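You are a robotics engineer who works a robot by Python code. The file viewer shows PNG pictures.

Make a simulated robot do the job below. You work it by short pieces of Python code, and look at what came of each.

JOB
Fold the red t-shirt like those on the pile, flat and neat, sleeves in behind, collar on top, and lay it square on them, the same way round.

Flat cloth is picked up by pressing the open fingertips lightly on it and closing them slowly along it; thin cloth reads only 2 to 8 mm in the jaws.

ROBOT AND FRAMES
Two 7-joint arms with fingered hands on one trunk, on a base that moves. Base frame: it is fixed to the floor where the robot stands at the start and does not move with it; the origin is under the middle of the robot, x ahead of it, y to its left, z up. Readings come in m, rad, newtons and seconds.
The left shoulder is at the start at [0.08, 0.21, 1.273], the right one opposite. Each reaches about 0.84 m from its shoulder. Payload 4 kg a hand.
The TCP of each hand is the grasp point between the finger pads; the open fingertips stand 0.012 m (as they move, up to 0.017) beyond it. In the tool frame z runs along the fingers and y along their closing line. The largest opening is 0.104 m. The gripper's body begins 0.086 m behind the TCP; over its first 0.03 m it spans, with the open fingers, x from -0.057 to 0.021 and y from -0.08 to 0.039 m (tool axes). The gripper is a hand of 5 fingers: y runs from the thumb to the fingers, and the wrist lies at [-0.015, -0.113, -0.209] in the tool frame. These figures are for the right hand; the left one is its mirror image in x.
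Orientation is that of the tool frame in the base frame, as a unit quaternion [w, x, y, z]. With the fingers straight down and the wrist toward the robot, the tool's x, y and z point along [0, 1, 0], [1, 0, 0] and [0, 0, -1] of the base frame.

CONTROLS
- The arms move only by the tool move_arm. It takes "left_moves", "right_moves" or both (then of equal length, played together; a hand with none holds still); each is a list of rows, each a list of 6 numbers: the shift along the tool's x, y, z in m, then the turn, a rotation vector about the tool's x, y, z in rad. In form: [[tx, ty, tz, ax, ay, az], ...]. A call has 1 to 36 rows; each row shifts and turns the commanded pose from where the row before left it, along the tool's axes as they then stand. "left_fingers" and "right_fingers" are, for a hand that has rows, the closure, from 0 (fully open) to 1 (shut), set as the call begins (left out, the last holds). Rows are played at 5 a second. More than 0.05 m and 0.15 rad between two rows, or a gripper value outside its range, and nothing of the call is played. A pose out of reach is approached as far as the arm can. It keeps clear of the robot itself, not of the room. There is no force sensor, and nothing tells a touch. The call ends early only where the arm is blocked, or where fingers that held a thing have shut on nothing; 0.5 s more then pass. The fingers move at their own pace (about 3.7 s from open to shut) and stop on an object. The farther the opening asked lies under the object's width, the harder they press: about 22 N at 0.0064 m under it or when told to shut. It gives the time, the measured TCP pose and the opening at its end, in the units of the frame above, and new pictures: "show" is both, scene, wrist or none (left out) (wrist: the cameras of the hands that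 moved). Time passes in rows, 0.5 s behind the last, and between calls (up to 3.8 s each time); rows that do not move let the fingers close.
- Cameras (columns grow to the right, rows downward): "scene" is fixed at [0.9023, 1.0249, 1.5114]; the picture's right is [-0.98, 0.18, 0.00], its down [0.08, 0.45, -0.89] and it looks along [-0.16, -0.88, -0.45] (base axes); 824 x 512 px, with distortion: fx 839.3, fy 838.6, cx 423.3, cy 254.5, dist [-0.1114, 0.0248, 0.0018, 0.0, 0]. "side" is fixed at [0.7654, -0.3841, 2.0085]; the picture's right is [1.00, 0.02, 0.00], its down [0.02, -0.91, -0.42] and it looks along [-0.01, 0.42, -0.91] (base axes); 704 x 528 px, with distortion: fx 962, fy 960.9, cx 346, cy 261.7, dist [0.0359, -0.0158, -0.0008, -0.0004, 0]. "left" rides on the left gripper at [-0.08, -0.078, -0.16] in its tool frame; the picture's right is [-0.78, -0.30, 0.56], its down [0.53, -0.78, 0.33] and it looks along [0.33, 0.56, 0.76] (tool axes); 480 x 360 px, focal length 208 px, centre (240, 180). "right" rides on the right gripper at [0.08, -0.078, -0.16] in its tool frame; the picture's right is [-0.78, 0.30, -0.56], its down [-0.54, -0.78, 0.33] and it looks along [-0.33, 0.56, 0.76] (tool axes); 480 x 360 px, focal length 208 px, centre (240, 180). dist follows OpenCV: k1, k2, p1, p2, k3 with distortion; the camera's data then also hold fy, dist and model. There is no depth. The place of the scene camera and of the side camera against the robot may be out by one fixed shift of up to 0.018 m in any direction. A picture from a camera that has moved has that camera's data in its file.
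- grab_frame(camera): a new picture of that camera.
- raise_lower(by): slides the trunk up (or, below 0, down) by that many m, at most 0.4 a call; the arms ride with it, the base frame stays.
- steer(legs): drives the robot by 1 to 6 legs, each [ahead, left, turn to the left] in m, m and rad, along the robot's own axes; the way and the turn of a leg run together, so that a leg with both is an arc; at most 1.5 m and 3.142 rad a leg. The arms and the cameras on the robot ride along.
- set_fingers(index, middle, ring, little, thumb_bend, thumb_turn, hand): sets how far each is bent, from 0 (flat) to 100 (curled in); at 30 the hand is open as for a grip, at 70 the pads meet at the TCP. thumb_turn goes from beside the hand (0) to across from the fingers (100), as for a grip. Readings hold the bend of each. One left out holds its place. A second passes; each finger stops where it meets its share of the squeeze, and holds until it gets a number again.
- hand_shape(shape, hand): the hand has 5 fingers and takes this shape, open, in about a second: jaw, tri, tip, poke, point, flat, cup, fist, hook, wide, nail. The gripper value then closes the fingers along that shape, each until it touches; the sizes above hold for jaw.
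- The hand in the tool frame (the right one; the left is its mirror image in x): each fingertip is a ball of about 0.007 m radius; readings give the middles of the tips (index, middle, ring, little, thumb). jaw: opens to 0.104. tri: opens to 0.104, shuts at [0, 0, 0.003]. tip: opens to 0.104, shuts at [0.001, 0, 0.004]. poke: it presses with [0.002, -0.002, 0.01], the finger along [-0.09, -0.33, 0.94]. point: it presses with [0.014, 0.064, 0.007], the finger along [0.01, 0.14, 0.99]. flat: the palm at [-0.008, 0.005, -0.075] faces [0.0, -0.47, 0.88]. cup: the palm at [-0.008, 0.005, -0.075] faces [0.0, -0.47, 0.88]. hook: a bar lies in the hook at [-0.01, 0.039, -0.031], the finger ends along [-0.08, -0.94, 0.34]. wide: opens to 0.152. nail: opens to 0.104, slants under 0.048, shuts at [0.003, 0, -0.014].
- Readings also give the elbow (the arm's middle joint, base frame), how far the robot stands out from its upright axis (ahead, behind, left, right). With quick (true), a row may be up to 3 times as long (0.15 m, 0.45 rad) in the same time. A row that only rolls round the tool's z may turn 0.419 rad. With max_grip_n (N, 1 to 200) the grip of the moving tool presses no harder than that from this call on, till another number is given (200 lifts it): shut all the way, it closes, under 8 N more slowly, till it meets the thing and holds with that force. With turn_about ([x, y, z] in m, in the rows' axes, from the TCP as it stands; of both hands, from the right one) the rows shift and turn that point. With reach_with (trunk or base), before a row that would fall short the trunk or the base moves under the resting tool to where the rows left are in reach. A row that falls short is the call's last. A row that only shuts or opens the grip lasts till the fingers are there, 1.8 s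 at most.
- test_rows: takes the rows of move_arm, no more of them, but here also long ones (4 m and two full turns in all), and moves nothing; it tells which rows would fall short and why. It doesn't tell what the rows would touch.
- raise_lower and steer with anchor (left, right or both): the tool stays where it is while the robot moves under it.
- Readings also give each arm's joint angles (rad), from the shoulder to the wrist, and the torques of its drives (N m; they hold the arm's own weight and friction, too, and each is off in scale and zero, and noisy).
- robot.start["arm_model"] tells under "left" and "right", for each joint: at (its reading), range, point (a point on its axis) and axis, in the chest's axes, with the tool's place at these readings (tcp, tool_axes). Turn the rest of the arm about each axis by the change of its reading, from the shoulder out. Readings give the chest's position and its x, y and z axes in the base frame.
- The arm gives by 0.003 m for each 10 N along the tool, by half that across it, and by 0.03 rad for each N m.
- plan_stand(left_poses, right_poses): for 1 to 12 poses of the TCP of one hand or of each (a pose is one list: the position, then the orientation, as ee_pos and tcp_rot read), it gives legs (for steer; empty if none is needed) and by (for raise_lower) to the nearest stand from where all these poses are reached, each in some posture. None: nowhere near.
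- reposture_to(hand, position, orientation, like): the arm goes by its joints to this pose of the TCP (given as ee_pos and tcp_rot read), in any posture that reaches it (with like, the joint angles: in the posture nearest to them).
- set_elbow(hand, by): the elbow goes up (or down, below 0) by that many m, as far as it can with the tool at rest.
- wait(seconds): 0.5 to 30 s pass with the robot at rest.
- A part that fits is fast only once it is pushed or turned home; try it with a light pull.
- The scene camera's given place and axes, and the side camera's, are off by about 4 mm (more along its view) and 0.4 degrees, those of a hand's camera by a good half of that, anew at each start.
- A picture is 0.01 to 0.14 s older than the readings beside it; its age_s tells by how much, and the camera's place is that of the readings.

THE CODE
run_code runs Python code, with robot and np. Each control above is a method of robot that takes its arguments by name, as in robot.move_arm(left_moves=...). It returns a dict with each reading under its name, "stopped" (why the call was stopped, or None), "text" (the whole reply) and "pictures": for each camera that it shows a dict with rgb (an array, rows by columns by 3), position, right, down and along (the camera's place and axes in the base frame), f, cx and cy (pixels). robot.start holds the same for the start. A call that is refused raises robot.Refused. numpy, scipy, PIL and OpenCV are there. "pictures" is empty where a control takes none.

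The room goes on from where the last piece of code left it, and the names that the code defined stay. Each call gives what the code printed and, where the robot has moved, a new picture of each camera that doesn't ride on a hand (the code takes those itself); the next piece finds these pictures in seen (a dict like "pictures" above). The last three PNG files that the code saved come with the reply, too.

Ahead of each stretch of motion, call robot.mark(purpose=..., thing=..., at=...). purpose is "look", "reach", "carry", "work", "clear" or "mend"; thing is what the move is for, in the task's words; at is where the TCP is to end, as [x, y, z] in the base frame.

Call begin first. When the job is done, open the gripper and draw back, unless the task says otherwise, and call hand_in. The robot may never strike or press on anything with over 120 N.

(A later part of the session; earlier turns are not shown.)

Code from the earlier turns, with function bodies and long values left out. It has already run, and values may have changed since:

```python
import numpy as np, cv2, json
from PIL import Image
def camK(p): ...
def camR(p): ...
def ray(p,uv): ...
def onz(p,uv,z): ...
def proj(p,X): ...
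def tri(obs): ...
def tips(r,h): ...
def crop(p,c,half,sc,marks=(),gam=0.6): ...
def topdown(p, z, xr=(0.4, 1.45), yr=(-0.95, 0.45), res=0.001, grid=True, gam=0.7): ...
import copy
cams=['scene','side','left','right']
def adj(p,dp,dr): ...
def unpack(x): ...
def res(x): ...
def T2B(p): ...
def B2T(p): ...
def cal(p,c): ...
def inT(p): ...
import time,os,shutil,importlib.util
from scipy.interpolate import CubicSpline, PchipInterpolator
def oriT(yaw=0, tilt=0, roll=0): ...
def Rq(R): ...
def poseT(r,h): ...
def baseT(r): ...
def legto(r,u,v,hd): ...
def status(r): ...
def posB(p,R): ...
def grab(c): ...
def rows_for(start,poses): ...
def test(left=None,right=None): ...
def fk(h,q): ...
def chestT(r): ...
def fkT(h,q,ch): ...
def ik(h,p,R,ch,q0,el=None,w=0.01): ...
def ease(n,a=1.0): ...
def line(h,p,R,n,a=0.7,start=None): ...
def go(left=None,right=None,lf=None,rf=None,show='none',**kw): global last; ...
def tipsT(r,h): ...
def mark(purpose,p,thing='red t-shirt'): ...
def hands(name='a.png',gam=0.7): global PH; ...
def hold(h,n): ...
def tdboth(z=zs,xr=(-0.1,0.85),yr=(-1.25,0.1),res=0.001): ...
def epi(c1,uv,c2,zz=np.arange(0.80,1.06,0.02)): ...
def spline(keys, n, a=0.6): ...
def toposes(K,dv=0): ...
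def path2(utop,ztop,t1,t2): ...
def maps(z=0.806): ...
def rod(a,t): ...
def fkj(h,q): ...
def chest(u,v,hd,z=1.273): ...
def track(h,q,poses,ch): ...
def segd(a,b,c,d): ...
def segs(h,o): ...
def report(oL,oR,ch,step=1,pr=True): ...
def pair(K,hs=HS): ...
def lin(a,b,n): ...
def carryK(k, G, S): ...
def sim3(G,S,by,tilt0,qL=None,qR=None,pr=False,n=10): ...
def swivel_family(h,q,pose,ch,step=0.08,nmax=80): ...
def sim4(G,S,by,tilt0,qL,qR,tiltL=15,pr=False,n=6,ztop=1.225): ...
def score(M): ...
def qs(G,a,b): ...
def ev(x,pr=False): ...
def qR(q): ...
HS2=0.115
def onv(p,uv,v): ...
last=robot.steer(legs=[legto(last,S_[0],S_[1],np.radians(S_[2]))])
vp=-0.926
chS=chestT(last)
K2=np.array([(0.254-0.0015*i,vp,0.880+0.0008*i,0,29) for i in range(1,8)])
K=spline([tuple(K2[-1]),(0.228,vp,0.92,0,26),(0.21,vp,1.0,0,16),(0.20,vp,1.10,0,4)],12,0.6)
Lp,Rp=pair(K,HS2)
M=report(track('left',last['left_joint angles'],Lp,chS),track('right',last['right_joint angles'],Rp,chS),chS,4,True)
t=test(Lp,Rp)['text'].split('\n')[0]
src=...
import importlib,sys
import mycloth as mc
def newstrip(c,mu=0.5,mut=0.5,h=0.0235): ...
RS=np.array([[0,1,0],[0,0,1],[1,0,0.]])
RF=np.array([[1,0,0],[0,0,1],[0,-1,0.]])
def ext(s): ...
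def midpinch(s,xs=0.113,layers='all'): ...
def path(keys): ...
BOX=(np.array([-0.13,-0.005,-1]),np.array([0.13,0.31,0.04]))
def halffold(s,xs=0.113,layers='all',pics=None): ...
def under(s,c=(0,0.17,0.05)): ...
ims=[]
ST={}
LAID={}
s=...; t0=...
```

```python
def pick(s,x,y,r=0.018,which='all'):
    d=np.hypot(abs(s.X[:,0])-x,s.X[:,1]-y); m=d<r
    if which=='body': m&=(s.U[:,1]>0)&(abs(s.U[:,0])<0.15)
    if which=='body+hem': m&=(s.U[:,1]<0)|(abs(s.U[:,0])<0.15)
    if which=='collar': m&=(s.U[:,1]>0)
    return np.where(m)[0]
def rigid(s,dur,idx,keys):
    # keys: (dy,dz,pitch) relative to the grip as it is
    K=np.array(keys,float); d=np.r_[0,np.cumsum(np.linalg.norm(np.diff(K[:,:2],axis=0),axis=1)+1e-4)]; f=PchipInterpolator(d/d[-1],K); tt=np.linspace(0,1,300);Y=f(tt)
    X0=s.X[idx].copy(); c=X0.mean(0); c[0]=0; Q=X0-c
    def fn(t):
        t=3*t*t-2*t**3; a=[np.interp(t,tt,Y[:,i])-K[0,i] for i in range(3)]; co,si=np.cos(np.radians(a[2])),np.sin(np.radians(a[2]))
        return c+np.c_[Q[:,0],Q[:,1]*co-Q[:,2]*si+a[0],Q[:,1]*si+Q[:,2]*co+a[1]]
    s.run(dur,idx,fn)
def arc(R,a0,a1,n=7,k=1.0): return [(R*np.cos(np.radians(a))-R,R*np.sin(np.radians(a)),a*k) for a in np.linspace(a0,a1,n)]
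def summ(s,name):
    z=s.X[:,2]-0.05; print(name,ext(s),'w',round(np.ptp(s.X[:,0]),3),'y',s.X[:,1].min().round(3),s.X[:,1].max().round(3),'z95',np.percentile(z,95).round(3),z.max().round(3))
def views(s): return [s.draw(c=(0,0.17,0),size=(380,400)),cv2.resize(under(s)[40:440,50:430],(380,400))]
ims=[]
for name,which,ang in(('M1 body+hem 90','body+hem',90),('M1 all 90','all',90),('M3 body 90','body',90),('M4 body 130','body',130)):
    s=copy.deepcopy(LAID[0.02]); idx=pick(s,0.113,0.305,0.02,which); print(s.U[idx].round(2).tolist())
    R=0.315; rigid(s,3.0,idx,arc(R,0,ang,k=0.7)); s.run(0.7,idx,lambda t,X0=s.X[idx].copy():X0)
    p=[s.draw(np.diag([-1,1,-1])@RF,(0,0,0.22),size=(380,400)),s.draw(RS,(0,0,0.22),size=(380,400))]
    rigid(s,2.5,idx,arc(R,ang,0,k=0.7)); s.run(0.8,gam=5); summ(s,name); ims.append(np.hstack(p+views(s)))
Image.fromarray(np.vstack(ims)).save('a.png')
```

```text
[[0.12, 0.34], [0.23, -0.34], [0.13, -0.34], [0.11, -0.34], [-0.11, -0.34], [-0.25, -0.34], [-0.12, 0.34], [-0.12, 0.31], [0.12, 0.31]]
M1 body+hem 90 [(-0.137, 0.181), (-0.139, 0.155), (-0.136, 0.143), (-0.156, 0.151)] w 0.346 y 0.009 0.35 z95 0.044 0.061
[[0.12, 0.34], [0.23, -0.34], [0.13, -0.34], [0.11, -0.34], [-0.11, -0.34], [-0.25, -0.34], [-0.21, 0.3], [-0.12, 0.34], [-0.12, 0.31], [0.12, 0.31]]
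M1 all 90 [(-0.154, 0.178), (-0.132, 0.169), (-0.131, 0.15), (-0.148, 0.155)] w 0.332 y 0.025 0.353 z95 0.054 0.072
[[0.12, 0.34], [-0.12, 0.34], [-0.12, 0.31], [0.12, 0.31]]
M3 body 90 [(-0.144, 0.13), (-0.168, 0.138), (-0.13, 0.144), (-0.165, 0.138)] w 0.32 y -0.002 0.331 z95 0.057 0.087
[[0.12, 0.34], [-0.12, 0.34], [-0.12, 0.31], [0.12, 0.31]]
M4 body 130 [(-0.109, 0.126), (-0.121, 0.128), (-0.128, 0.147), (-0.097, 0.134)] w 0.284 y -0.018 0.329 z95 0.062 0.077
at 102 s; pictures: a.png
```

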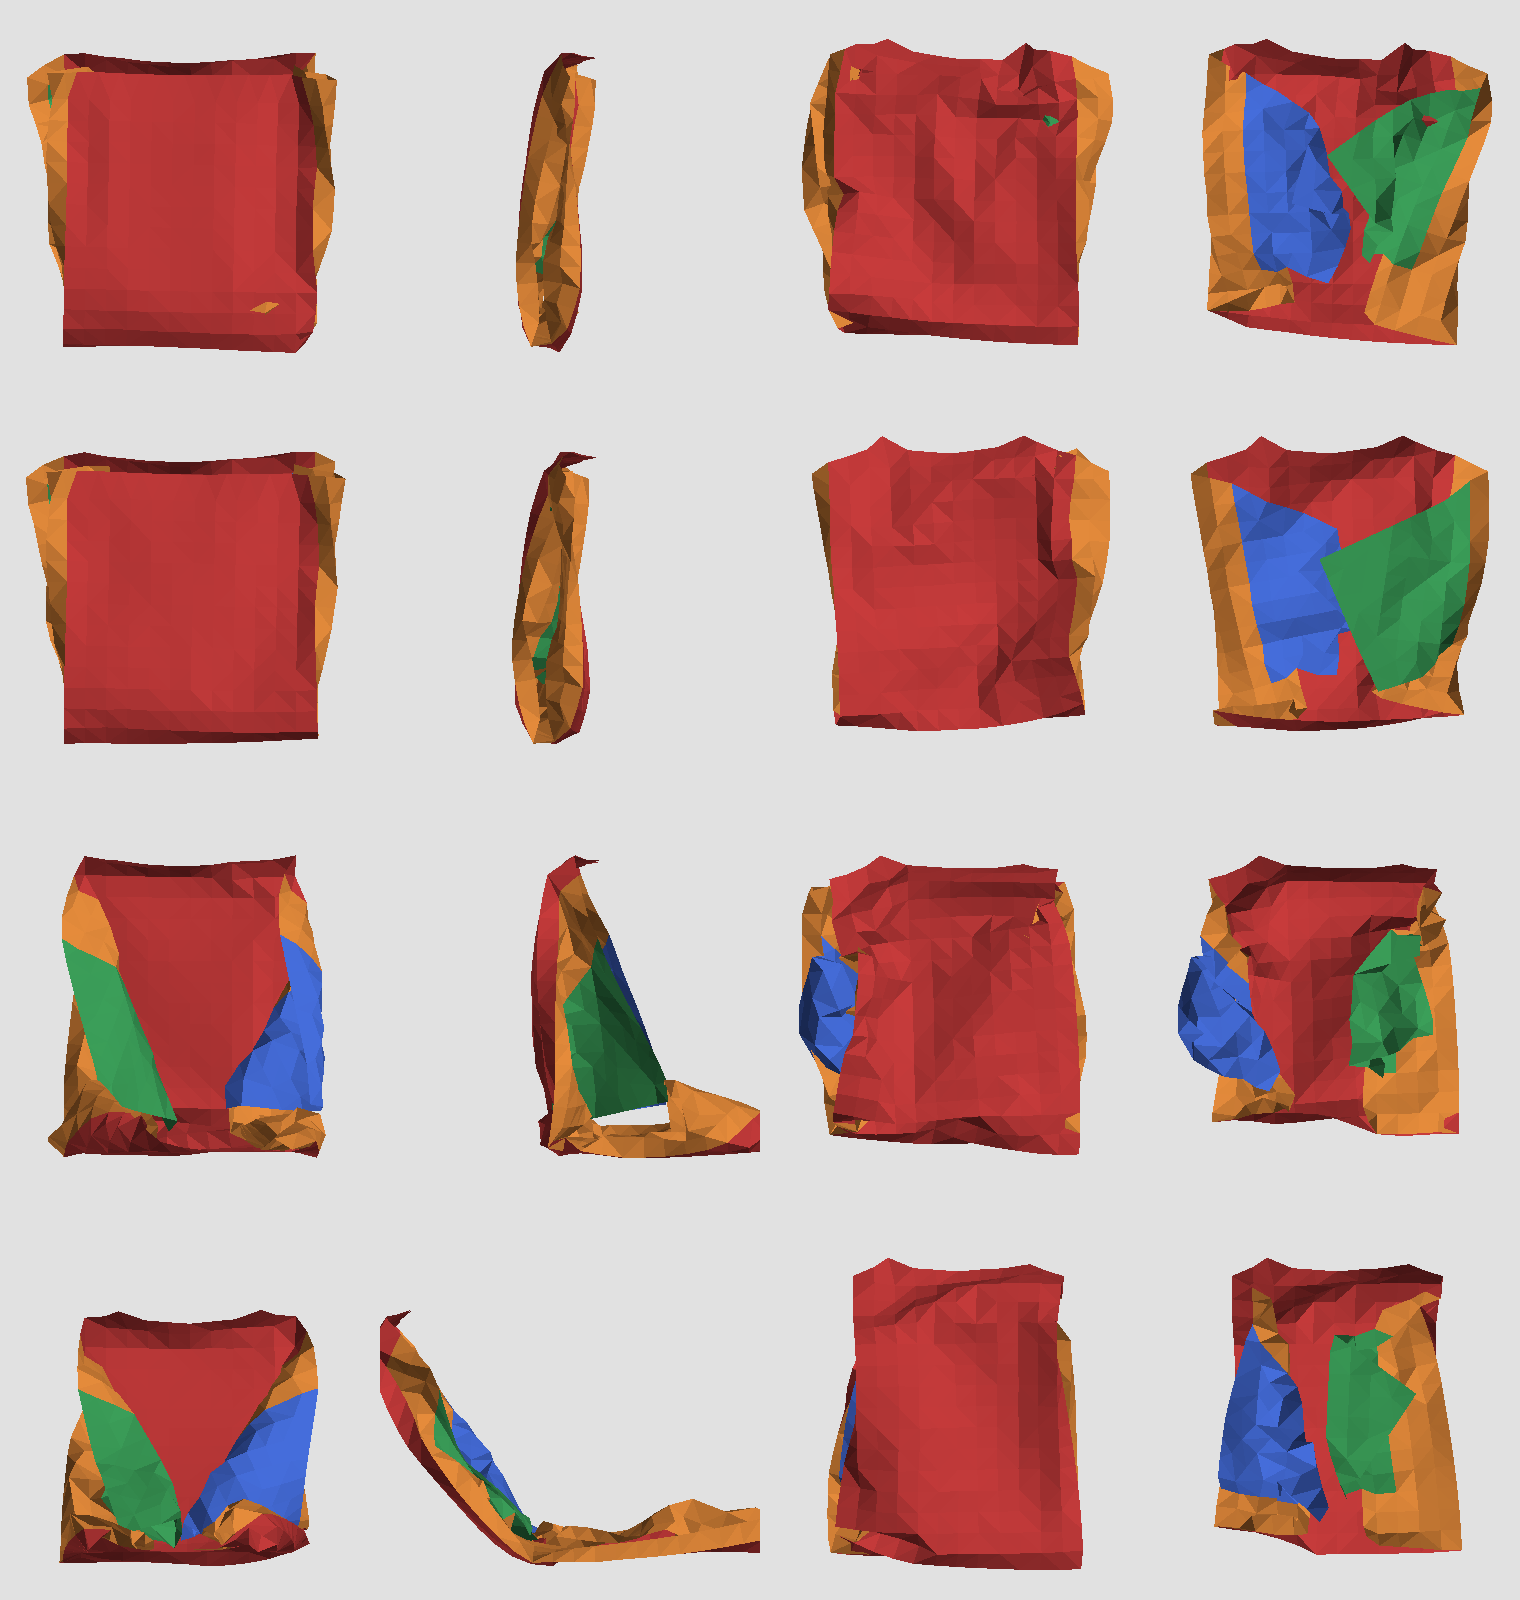

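```python
src2=src.replace("def mesh(h=0.025):","def mesh(h=0.025,POLY=POLY):").replace("th=0.003):","th=0.003,poly=POLY):").replace("mesh(h);","mesh(h,poly);")
# contact samples: vertices and edge middles
src2=src2.replace("s.box=None;","s.SM=sp.vstack([sp.identity(n),abs(s.D)*0.5]).tocsr();s.adjS=np.vstack([s.adj,s.adj[s.E[:,0]]&s.adj[s.E[:,1]]]);s.box=None;")
src2=src2.replace("X,T=s.X,s.T;C=X[T].mean(1)","X,T=s.X,s.T;C=X[T].mean(1);XS=s.SM@X").replace("cKDTree(X).sparse","cKDTree(XS).sparse").replace("s.h*0.95","s.h*0.85")
src2=src2.replace("ok=~(s.adj[i,T[j,0]]&s.adj[i,T[j,1]]|s.adj[i,T[j,0]]&s.adj[i,T[j,2]]|s.adj[i,T[j,1]]&s.adj[i,T[j,2]])","ok=(s.adjS[i,T[j,0]].astype(int)+s.adjS[i,T[j,1]]+s.adjS[i,T[j,2]])<2")
src2=src2.replace("p=X[i]-a","p=XS[i]-a").replace("W.min(1)>-0.12","W.min(1)>-0.03")
src2=src2.replace("s.G=sp.csr_matrix((np.c_[np.ones(m),-W].ravel(),np.c_[i,T[j]].ravel(),np.arange(m+1)*4),shape=(m,s.n))","s.G=s.SM[i]-sp.csr_matrix((W.ravel(),T[j].ravel(),np.arange(m+1)*3),shape=(m,s.n))")
src2=src2.replace("12*pen-0.008*dot(v,s.N)","6*pen-0.003*dot(v,s.N)").replace("s.mu,dt,10)","s.mu,dt,4)").replace("th=0.003,","th=0.004,")
src2=src2.replace("if idx is not None: V[idx]","if getattr(s,'pin',None) is not None: V[s.pin]=0\n            if idx is not None: V[idx]")
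open('mycloth2.py','w').write(src2); import mycloth2 as m2; importlib.reload(m2)
hf=m2.half[:-1]+[(0.25,0.0)]; PT=np.array(hf+[(-x,y) for x,y in hf[:0:-1]])
def tophalf(c,mu=0.5,fl=(0.026,0.046),h=0.0235):
    s=m2.Cloth(c=c,mu=mu,mut=mu,h=h,poly=PT); U=s.U; r=0.005; base=0.06
    s.box=(np.array([-0.135,-0.05,-1]),np.array([0.135,0.32,base-0.01]))
    s.X[:,2]=base+0.017
    for sg,f,rr in((-1,fl[0],0.0074),(1,fl[1],0.005)):
        t=np.array([sg*f/0.32,1]);t/=np.linalg.norm(t);nrm=np.array([sg*t[1],-sg*t[0]]);p0=np.array([sg*(0.141-rr),0]);d=(U-p0)@nrm;m=d>0
        a=np.minimum(d[m]/rr,np.pi);dd=rr*np.sin(a)-np.maximum(0,d[m]-np.pi*rr)
        s.X[m,:2]=U[m]+(dd-d[m])[:,None]*nrm; s.X[m,2]-=rr*(1-np.cos(a))
    s.run(0.15,gam=600); s.run(0.2,gam=60)
    s.pin=np.where((U[:,1]<0.003)&(abs(U[:,0])<0.175))[0]; s.run(0.6,gam=8); return s
def summ2(s,name):
    z=s.X[:,2]-0.06; print(name,[(float(s.X[m,0].min().round(3)),float(s.X[m,0].max().round(3))) for m in(s.U[:,1]>0.27,abs(s.U[:,1]-0.2)<0.03,abs(s.U[:,1]-0.1)<0.03)],'w',round(np.ptp(s.X[:,0]),3),'z95',np.percentile(z,95).round(3),z.max().round(3))
RB=np.array([[-1,0,0],[0,-0.26,0.966],[0,0.966,0.26]])
def views2(s): return [s.draw(c=(0,0.18,0),size=(380,380)),s.draw(np.diag([-1,1,-1]),(0,0.18,0),size=(380,380))[:,::-1],s.draw(RB,(0,0.3,0.06),size=(380,380))]
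t0=time.time(); TH0={c:tophalf(c) for c in(0.015,0.022)}; ims=[]
for c,s0 in TH0.items():
    summ2(s0,f'start {c}'); row=views2(s0)
    s=copy.deepcopy(s0); g=[]
    for sg in(-1,1):
        m=np.where((abs(s.X[:,1]-0.24)<0.02)&(sg*s.X[:,0]>0))[0]; xe=(sg*s.X[m,0]).max(); g.append((m[sg*s.X[m,0]>xe-0.02],sg,xe))
    idx=np.concatenate([a[0] for a in g]); D=np.concatenate([np.tile([-a[1]*2*(a[2]-0.141),0,0.005],(len(a[0]),1)) for a in g])
    s.move(1.5,idx,lambda t:D*t); summ2(s,' pushed'); row.append(views2(s)[2]); s.run(1.0,gam=5); summ2(s,' free'); row+=views2(s); ims.append(np.hstack(row)); print(time.time()-t0)
Image.fromarray(np.vstack(ims)).save('a.png')
```

```text
start 0.015 [(-0.165, 0.175), (-0.16, 0.164), (-0.145, 0.156)] w 0.34 z95 0.011 0.031
 pushed [(-0.111, 0.16), (-0.132, 0.139), (-0.139, 0.142)] w 0.299 z95 0.034 0.056
 free [(-0.144, 0.17), (-0.152, 0.164), (-0.144, 0.153)] w 0.322 z95 0.022 0.035
5.4598002433776855
start 0.022 [(-0.165, 0.178), (-0.16, 0.164), (-0.145, 0.156)] w 0.343 z95 0.011 0.032
 pushed [(-0.12, 0.161), (-0.132, 0.137), (-0.141, 0.142)] w 0.302 z95 0.036 0.05
 free [(-0.137, 0.179), (-0.151, 0.152), (-0.145, 0.152)] w 0.331 z95 0.024 0.032
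8.6558678150177
at 102 s; pictures: none, as the robot has not moved
```

View /workdir/runs/start0/a.png

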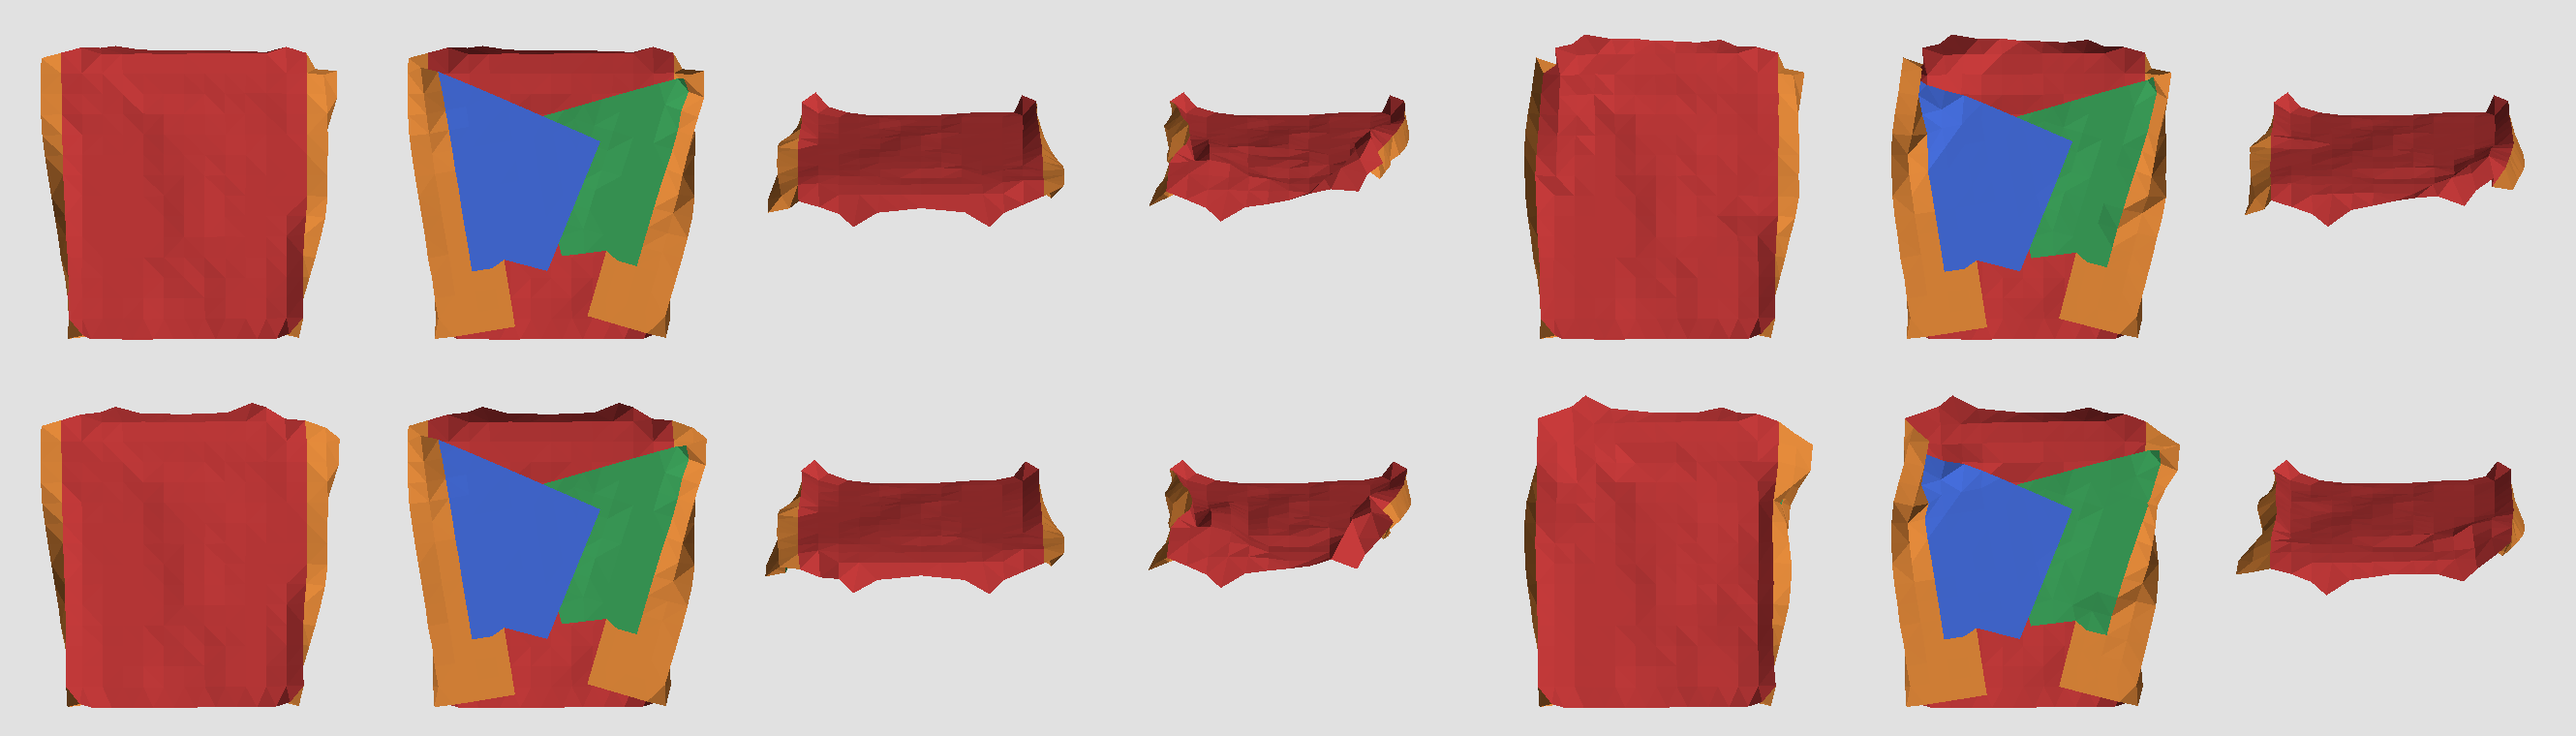

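```python
def grip_mat(s,x,y,r=0.019): return np.where(np.hypot(s.U[:,0]-x,s.U[:,1]-y)<r)[0]
def cone(s,idx,keys,dur):
    # keys (dx,dz): the grip stays at its distance from the mid-fold corner
    c=s.X[idx].mean(0); piv=np.array([np.sign(c[0])*0.135,0,0.075]); R=np.linalg.norm(c-piv); K=[]
    for dx,dz in keys:
        x=c[0]+dx-piv[0];z=c[2]+dz-piv[2];K.append((dx,np.sqrt(R*R-x*x-z*z)-c[1],dz))
    s.move(dur,idx,path(K))
ims=[];t0=time.time()
for hh,sw in((0.08,0.0),(0.08,0.06),(0.13,0.05),(0.13,0.11),(0.18,0.1),(0.2,0.16)):
    s=copy.deepcopy(TH0[0.022]); idx=grip_mat(s,0.13,0.305)
    cone(s,idx,[(0,0),(-sw*0.3,hh*0.7),(-sw,hh),(-sw*0.9,hh*0.5),(-sw*0.4,hh*0.2),(0,0.008)],3.5); s.run(0.7,gam=5); summ2(s,f'{hh},{sw}'); ims.append(np.vstack(views2(s)))
print(time.time()-t0)
Image.fromarray(np.hstack(ims)).resize((1900,950)).save('a.png')
```

```text
0.08,0.0 [(-0.164, 0.179), (-0.16, 0.165), (-0.145, 0.156)] w 0.343 z95 0.011 0.032
0.08,0.06 [(-0.166, 0.182), (-0.16, 0.163), (-0.145, 0.156)] w 0.349 z95 0.011 0.032
0.13,0.05 [(-0.164, 0.175), (-0.16, 0.162), (-0.145, 0.156)] w 0.339 z95 0.023 0.036
0.13,0.11 [(-0.165, 0.17), (-0.16, 0.157), (-0.145, 0.146)] w 0.335 z95 0.027 0.041
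0.18,0.1 [(-0.166, 0.183), (-0.16, 0.163), (-0.145, 0.155)] w 0.349 z95 0.011 0.032
0.2,0.16 [(-0.161, 0.14), (-0.16, 0.143), (-0.145, 0.142)] w 0.305 z95 0.031 0.045
28.599411487579346
at 102 s; pictures: a.png
```

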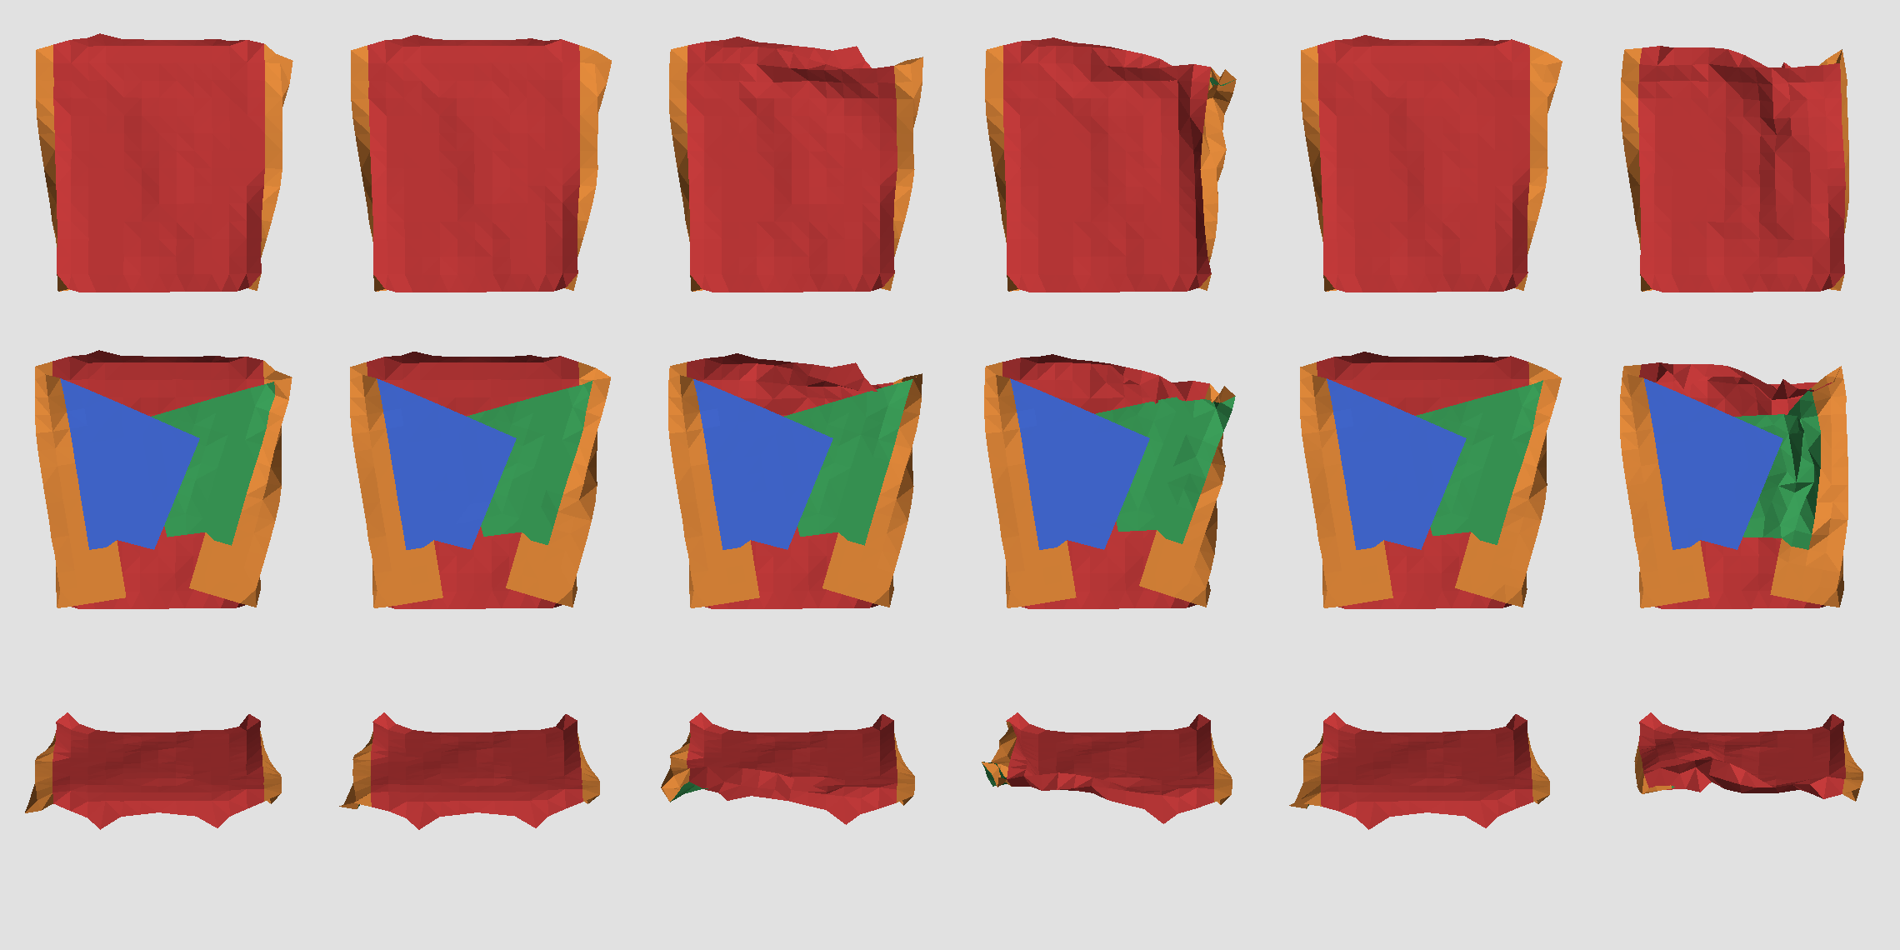

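```python
def newstrip2(c,mu=0.5,h=0.0235,a=0.141,ac=None):
    s=m2.Cloth(c=c,mu=mu,mut=mu,h=h); U=s.U; s.X[:,2]=0.017
    for sg,rr in((-1,0.0074),(1,0.005)):
        f=0 if ac is None else ac-a
        t=np.array([sg*f/0.32,1]);t/=np.linalg.norm(t);nrm=np.array([sg*t[1],-sg*t[0]]);p0=np.array([sg*(a-rr),0]);d=(U-p0)@nrm;m=d>0
        an=np.minimum(d[m]/rr,np.pi);dd=rr*np.sin(an)-np.maximum(0,d[m]-np.pi*rr)
        s.X[m,:2]=U[m]+(dd-d[m])[:,None]*nrm; s.X[m,2]-=rr*(1-np.cos(an))
    s.run(0.15,gam=600); s.run(0.2,gam=60); s.run(0.5,gam=8); return s
def midpinch2(s,xs,layers='all'):
    X=s.X;idx=np.where((abs(abs(X[:,0])-xs)<0.016)&(abs(abs(s.U[:,1])-0.0235)<0.006)&((abs(s.U[:,0])<0.142)|(layers=='all')))[0]
    top=abs(s.U[idx,0])<0.142; tgt=X[idx].copy(); tgt[:,1]=np.sign(s.U[idx,1])*np.where(top,0.0075,0.0028); tgt[:,2]=np.where(top,0.012,0.008)
    mid=np.where((abs(s.U[:,1])<0.005))[0]; X0=s.X[mid].copy(); s.move(0.2,mid,lambda t:np.array([0,0,0.008*t]))
    d=tgt-X[idx]; s.move(0.8,idx,lambda t:d*t); return idx
def halffold2(s,xs=0.113,layers='all',pics=None):
    idx=midpinch2(s,xs,layers); s.move(3.0,idx,path([(0,0,0),(0,0.015,0.12),(0,0.015,0.41)])); s.move(1.5,idx,path([(0,0,0),(0,0.365,0.01)])); s.run(0.5,idx,lambda t,X0=s.X[idx].copy():X0)
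    print('hang',ext(s))
    if pics is not None: pics+=[s.draw(np.diag([-1,1,-1])@RF,(0,0.38,0.25),size=(400,440)),s.draw(RS,(0,0.38,0.25),size=(300,440))]
    s.box=BOX
    s.move(3.5,idx,path([(0,.632,1.232),(0,.612,1.195),(0,.575,1.166),(0,.5,1.115),(0,.43,1.055),(0,.37,1.02),(0,.31,.96),(0,.277,.91),(0,.254,.878)])); s.run(0.8,gam=5)
    summ(s,f'laid {xs} {layers}'); return s
t0=time.time(); S2=newstrip2(0.02); print(ext(S2)); ims=[]; L2D={}
for xs,ly in((0.113,'all'),(0.082,'all'),(0.06,'all')):
    s=copy.deepcopy(S2);p=[];halffold2(s,xs,ly,p);L2D[xs]=s; ims.append(np.hstack(p+[s.draw(c=(0,0.17,0),size=(400,440)),under(s)[20:460,40:440]])); print(time.time()-t0)
Image.fromarray(np.vstack(ims)).save('a.png')
```

```text
[(-0.137, 0.139), (-0.139, 0.14), (-0.138, 0.14), (-0.138, 0.14)]
hang [(-0.159, 0.159), (-0.146, 0.147), (-0.143, 0.143), (-0.165, 0.145)]
laid 0.113 all [(-0.178, 0.186), (-0.151, 0.148), (-0.136, 0.138), (-0.19, 0.166)] w 0.376 y -0.016 0.336 z95 0.05 0.063
20.131415605545044
hang [(-0.159, 0.127), (-0.146, 0.133), (-0.139, 0.142), (-0.136, 0.14)]
laid 0.082 all [(-0.182, 0.098), (-0.159, 0.129), (-0.134, 0.146), (-0.145, 0.163)] w 0.344 y -0.026 0.34 z95 0.051 0.079
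39.836214542388916
hang [(-0.146, 0.133), (-0.136, 0.137), (-0.135, 0.143), (-0.126, 0.132)]
laid 0.06 all [(-0.178, 0.124), (-0.149, 0.135), (-0.111, 0.149), (-0.138, 0.157)] w 0.335 y -0.02 0.35 z95 0.059 0.081
60.525001525878906
at 102 s; pictures: a.png
```

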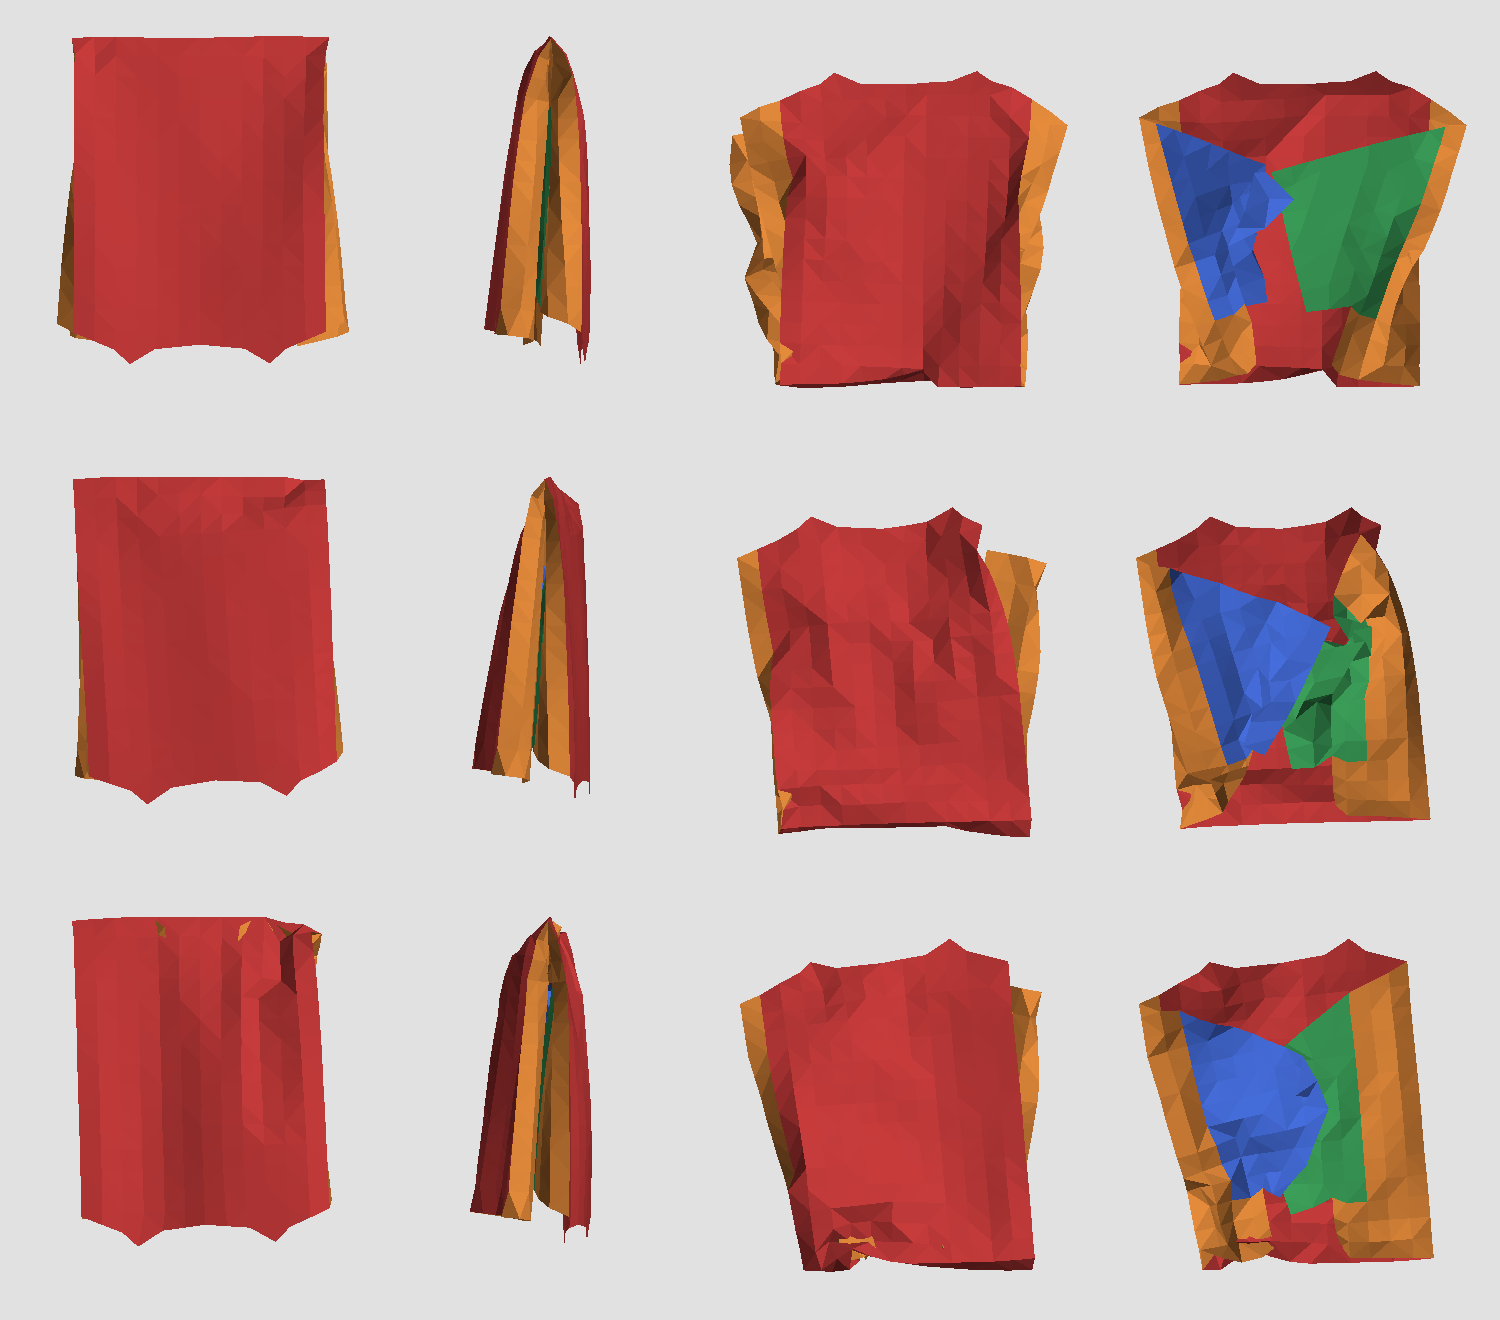

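```python
src3=src2.replace("ab=b-a;t=np.clip((X-a)@ab/(ab@ab),0,1);q=X-a-t[:,None]*ab;d=np.sqrt(dot(q,q));N=q/d[:,None];v=V-(a2-a)/dt",
 "ab=b-a;t=np.clip((XC-a)@ab/(ab@ab),0,1);q=XC-a-t[:,None]*ab;d=np.sqrt(dot(q,q));N=q/d[:,None];v=VC-(a2-a)/dt")
src3=src3.replace("s.ct.get(ci,np.zeros_like(X)),N,f,v,1.0,dt,20);F+=N*f[:,None]+s.ct[ci]","s.ct.get(ci,np.zeros_like(XC)),N,f,v,1.0,dt,15);F+=SCT@(N*f[:,None]+s.ct[ci])")
src3=src3.replace("            if caps:\n","            if caps:\n                XC=SC@X;VC=SC@V\n")
src3=src3.replace("        ns=int(dur/dt)\n","        ns=int(dur/dt)\n        if caps:\n            XS=s.SM@s.X;near=np.zeros(len(XS),bool)\n            for t in np.linspace(0,1,9):\n                for a,b,r in caps(t): near|=np.linalg.norm(XS-a,axis=1)<0.09\n            SC=s.SM[np.where(near)[0]];SCT=SC.T.tocsr();s.ct={}\n")
open('mycloth3.py','w').write(src3); import mycloth3 as m3; importlib.reload(m3); m2=m3
def tophalf(c,mu=0.5,fl=(0.028,0.05),h=0.0235,th=0.003):
    s=m3.Cloth(c=c,mu=mu,mut=mu,h=h,poly=PT,th=th); U=s.U; base=0.06
    s.box=(np.array([-0.137,-0.05,-1]),np.array([0.137,0.335,base-0.01]))
    s.X[:,2]=base+0.017
    for sg,f,rr in((-1,fl[0],0.0074),(1,fl[1],0.005)):
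        t=np.array([sg*f/0.32,1]);t/=np.linalg.norm(t);nrm=np.array([sg*t[1],-sg*t[0]]);p0=np.array([sg*(0.141-rr),0]);d=(U-p0)@nrm;m=d>0
        a=np.minimum(d[m]/rr,np.pi);dd=rr*np.sin(a)-np.maximum(0,d[m]-np.pi*rr)
        s.X[m,:2]=U[m]+(dd-d[m])[:,None]*nrm; s.X[m,2]-=rr*(1-np.cos(a))
    s.run(0.15,gam=600); s.run(0.2,gam=60)
    s.pin=np.where((U[:,1]<0.003)&(abs(U[:,0])<0.175))[0]; s.run(0.6,gam=8); return s
TH1={(c,h):tophalf(c,h=h) for c,h in((0.014,0.0235),(0.02,0.0235),(0.017,0.028))}
for k,s in TH1.items(): summ2(s,str(k))
def push(s,keys,ys,dur=2.5,lean=0.0,rad=0.0105):
    # keys: (x,z) of the fingertip's middle; both sides at once
    f=path([(x,0,z) for x,z in keys]); p0=np.array([keys[0][0],0,keys[0][1]])
    def caps(t):
        p=p0+f(t); return [(np.array([sg*p[0],y,p[2]]),np.array([sg*(p[0]+0.08*np.sin(lean)),y,p[2]+0.08*np.cos(lean)]),rad) for sg in(-1,1) for y in ys]
    s.run(dur,caps=caps); s.run(0.6,gam=5)
t0=time.time(); ims=[]
for name,keys,ys,lean in(('in-out',[(0.21,0.045),(0.175,0.055),(0.15,0.071),(0.115,0.073),(0.15,0.071),(0.21,0.06)],(0.22,0.29),0),
                    ('in-out lean',[(0.21,0.04),(0.175,0.05),(0.15,0.071),(0.115,0.073),(0.15,0.071),(0.21,0.05)],(0.22,0.29),0.6),
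                    ('in-up',[(0.21,0.045),(0.175,0.055),(0.15,0.071),(0.115,0.073),(0.125,0.10),(0.14,0.16)],(0.22,0.29),0)):
    row=[]
    for k,s0 in TH1.items():
        s=copy.deepcopy(s0); push(s,keys,ys,lean=lean); summ2(s,name+str(k)); v=views2(s); row+=[v[0],v[2][:,:]]
    ims.append(np.hstack(row)); print(time.time()-t0)
Image.fromarray(np.vstack(ims)).resize((1900,950)).save('a.png')
```

```text
(0.014, 0.0235) [(-0.164, 0.185), (-0.162, 0.164), (-0.146, 0.158)] w 0.349 z95 0.012 0.03
(0.02, 0.0235) [(-0.164, 0.179), (-0.162, 0.164), (-0.146, 0.158)] w 0.343 z95 0.011 0.031
(0.017, 0.028) [(-0.166, 0.18), (-0.161, 0.168), (-0.143, 0.154)] w 0.346 z95 0.021 0.029
in-out(0.014, 0.0235) [(-0.137, 0.154), (-0.144, 0.149), (-0.139, 0.147)] w 0.298 z95 0.025 0.032
in-out(0.02, 0.0235) [(-0.157, 0.18), (-0.148, 0.165), (-0.138, 0.155)] w 0.337 z95 0.011 0.031
in-out(0.017, 0.028) [(-0.146, 0.189), (-0.149, 0.176), (-0.142, 0.161)] w 0.338 z95 0.028 0.038
18.59196424484253
in-out lean(0.014, 0.0235) [(-0.154, 0.177), (-0.148, 0.165), (-0.138, 0.157)] w 0.332 z95 0.011 0.03
in-out lean(0.02, 0.0235) [(-0.15, 0.176), (-0.145, 0.166), (-0.137, 0.156)] w 0.326 z95 0.011 0.031
in-out lean(0.017, 0.028) [(-0.147, 0.185), (-0.149, 0.168), (-0.142, 0.158)] w 0.334 z95 0.029 0.039
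37.40646147727966
in-up(0.014, 0.0235) [(-0.141, 0.153), (-0.147, 0.152), (-0.14, 0.147)] w 0.301 z95 0.025 0.033
in-up(0.02, 0.0235) [(-0.156, 0.164), (-0.148, 0.159), (-0.139, 0.155)] w 0.324 z95 0.024 0.039
in-up(0.017, 0.028) [(-0.166, 0.178), (-0.161, 0.169), (-0.142, 0.155)] w 0.343 z95 0.021 0.029
55.20474290847778
at 102 s; pictures: a.png
```

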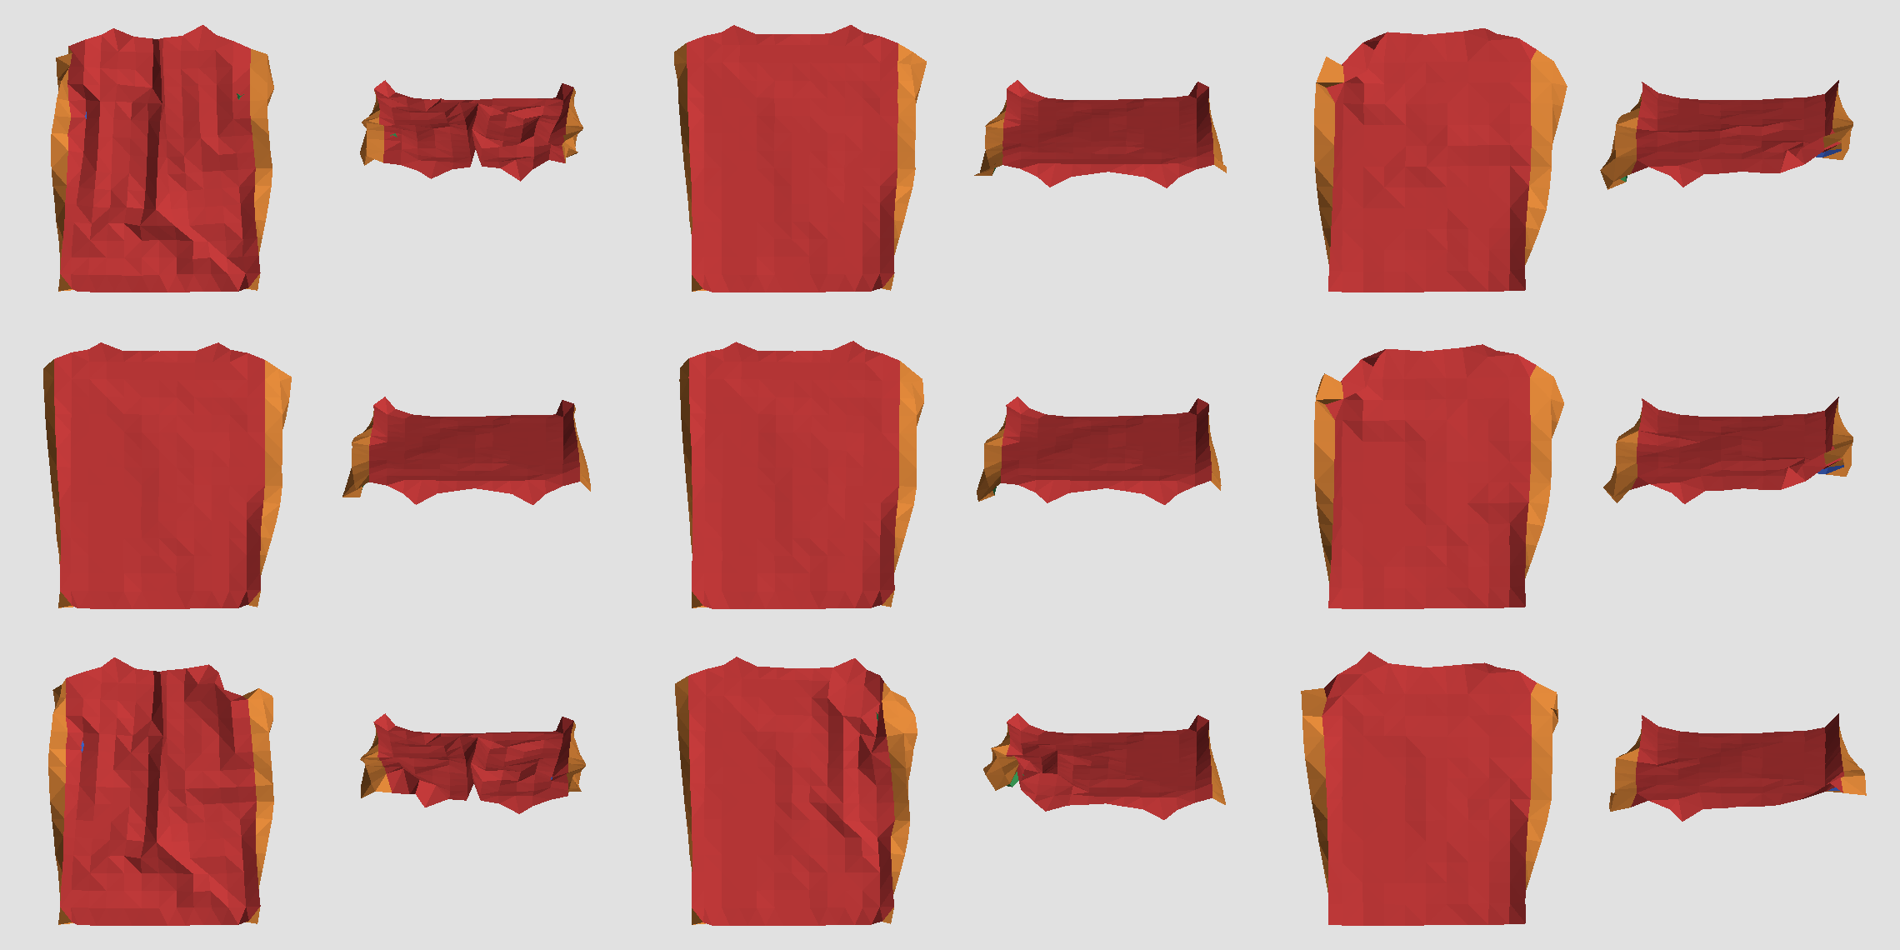

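```python
import pickle,subprocess
pickle.dump(TH1,open('th1.pk','wb'))
open('srch.py','w').write(r'''
import sys,pickle,copy,json,numpy as np,os
os.environ['OMP_NUM_THREADS']='1'
import mycloth3
from scipy.interpolate import PchipInterpolator
TH=pickle.load(open('th1.pk','rb'))
def path(keys):
    K=np.array(keys,float);d=np.r_[0,np.cumsum(np.linalg.norm(np.diff(K,axis=0),axis=1))];f=PchipInterpolator(d/d[-1],K);tt=np.linspace(0,1,200);Y=f(tt)
    return lambda t:np.array([np.interp(t,tt,Y[:,i]) for i in range(K.shape[1])])
def push(s,sides,depth,z,yc,lean,z0,zout,sp=0.017,dur=1.6):
    f=path([(0.205,z0),(0.175,z0+0.004),(0.152,z),(depth,z+0.001),(0.15,max(z,zout-0.01)),(0.2,zout)])
    def caps(t):
        p=f(t); return [(np.array([sg*p[0],y,p[1]]),np.array([sg*(p[0]+0.06*np.sin(lean)),y,p[1]+0.06*np.cos(lean)]),0.0105) for sg in sides for y in (yc-sp,yc+sp)]
    s.run(dur,caps=caps); s.run(0.35,gam=6)
def meas(s):
    m=s.U[:,1]>0.06; top=abs(s.U[:,0])<0.12
    return [round(float(v),3) for v in (s.X[:,0].min(),s.X[:,0].max(),np.percentile(s.X[m,2],98)-0.06,np.ptp(s.X[top&m,0]))]
if __name__=='__main__':
    rng=np.random.default_rng(int(sys.argv[1]))
    for it in range(int(sys.argv[2])):
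        p=dict(depth=rng.uniform(0.07,0.13),z=rng.uniform(0.069,0.08),yc=rng.uniform(0.19,0.29),lean=rng.uniform(-0.2,1.0),z0=rng.uniform(0.03,0.06),zout=rng.choice([0.05,0.07,0.12]))
        p={k:round(float(v),3) for k,v in p.items()}; out=[]
        for k,s0 in TH.items():
            s=copy.deepcopy(s0); push(s,[1],**p); push(s,[-1],**p); out.append(meas(s))
        print(json.dumps([p,out]),flush=True)
''')
procs=[subprocess.Popen([sys.executable,'srch.py',str(i),'30'],stdout=open(f'o{i}.txt','w'),stderr=subprocess.STDOUT,env=dict(os.environ,OMP_NUM_THREADS='1',OPENBLAS_NUM_THREADS='1')) for i in(0,1)]
time.sleep(100); print(open('o0.txt').read(),open('o1.txt').read())
```

```text
Traceback (most recent call last):
  File "code56", line 3, in <module>
    pickle.dump(TH1,open('th1.pk','wb'))
    ~~~~~~~~~~~^^^^^^^^^^^^^^^^^^^^^^^^^
_pickle.PicklingError: Can't pickle <class 'mycloth3.Cloth'>: it's not the same object as mycloth3.Cloth
at 102 s; pictures: none, as the robot has not moved
```

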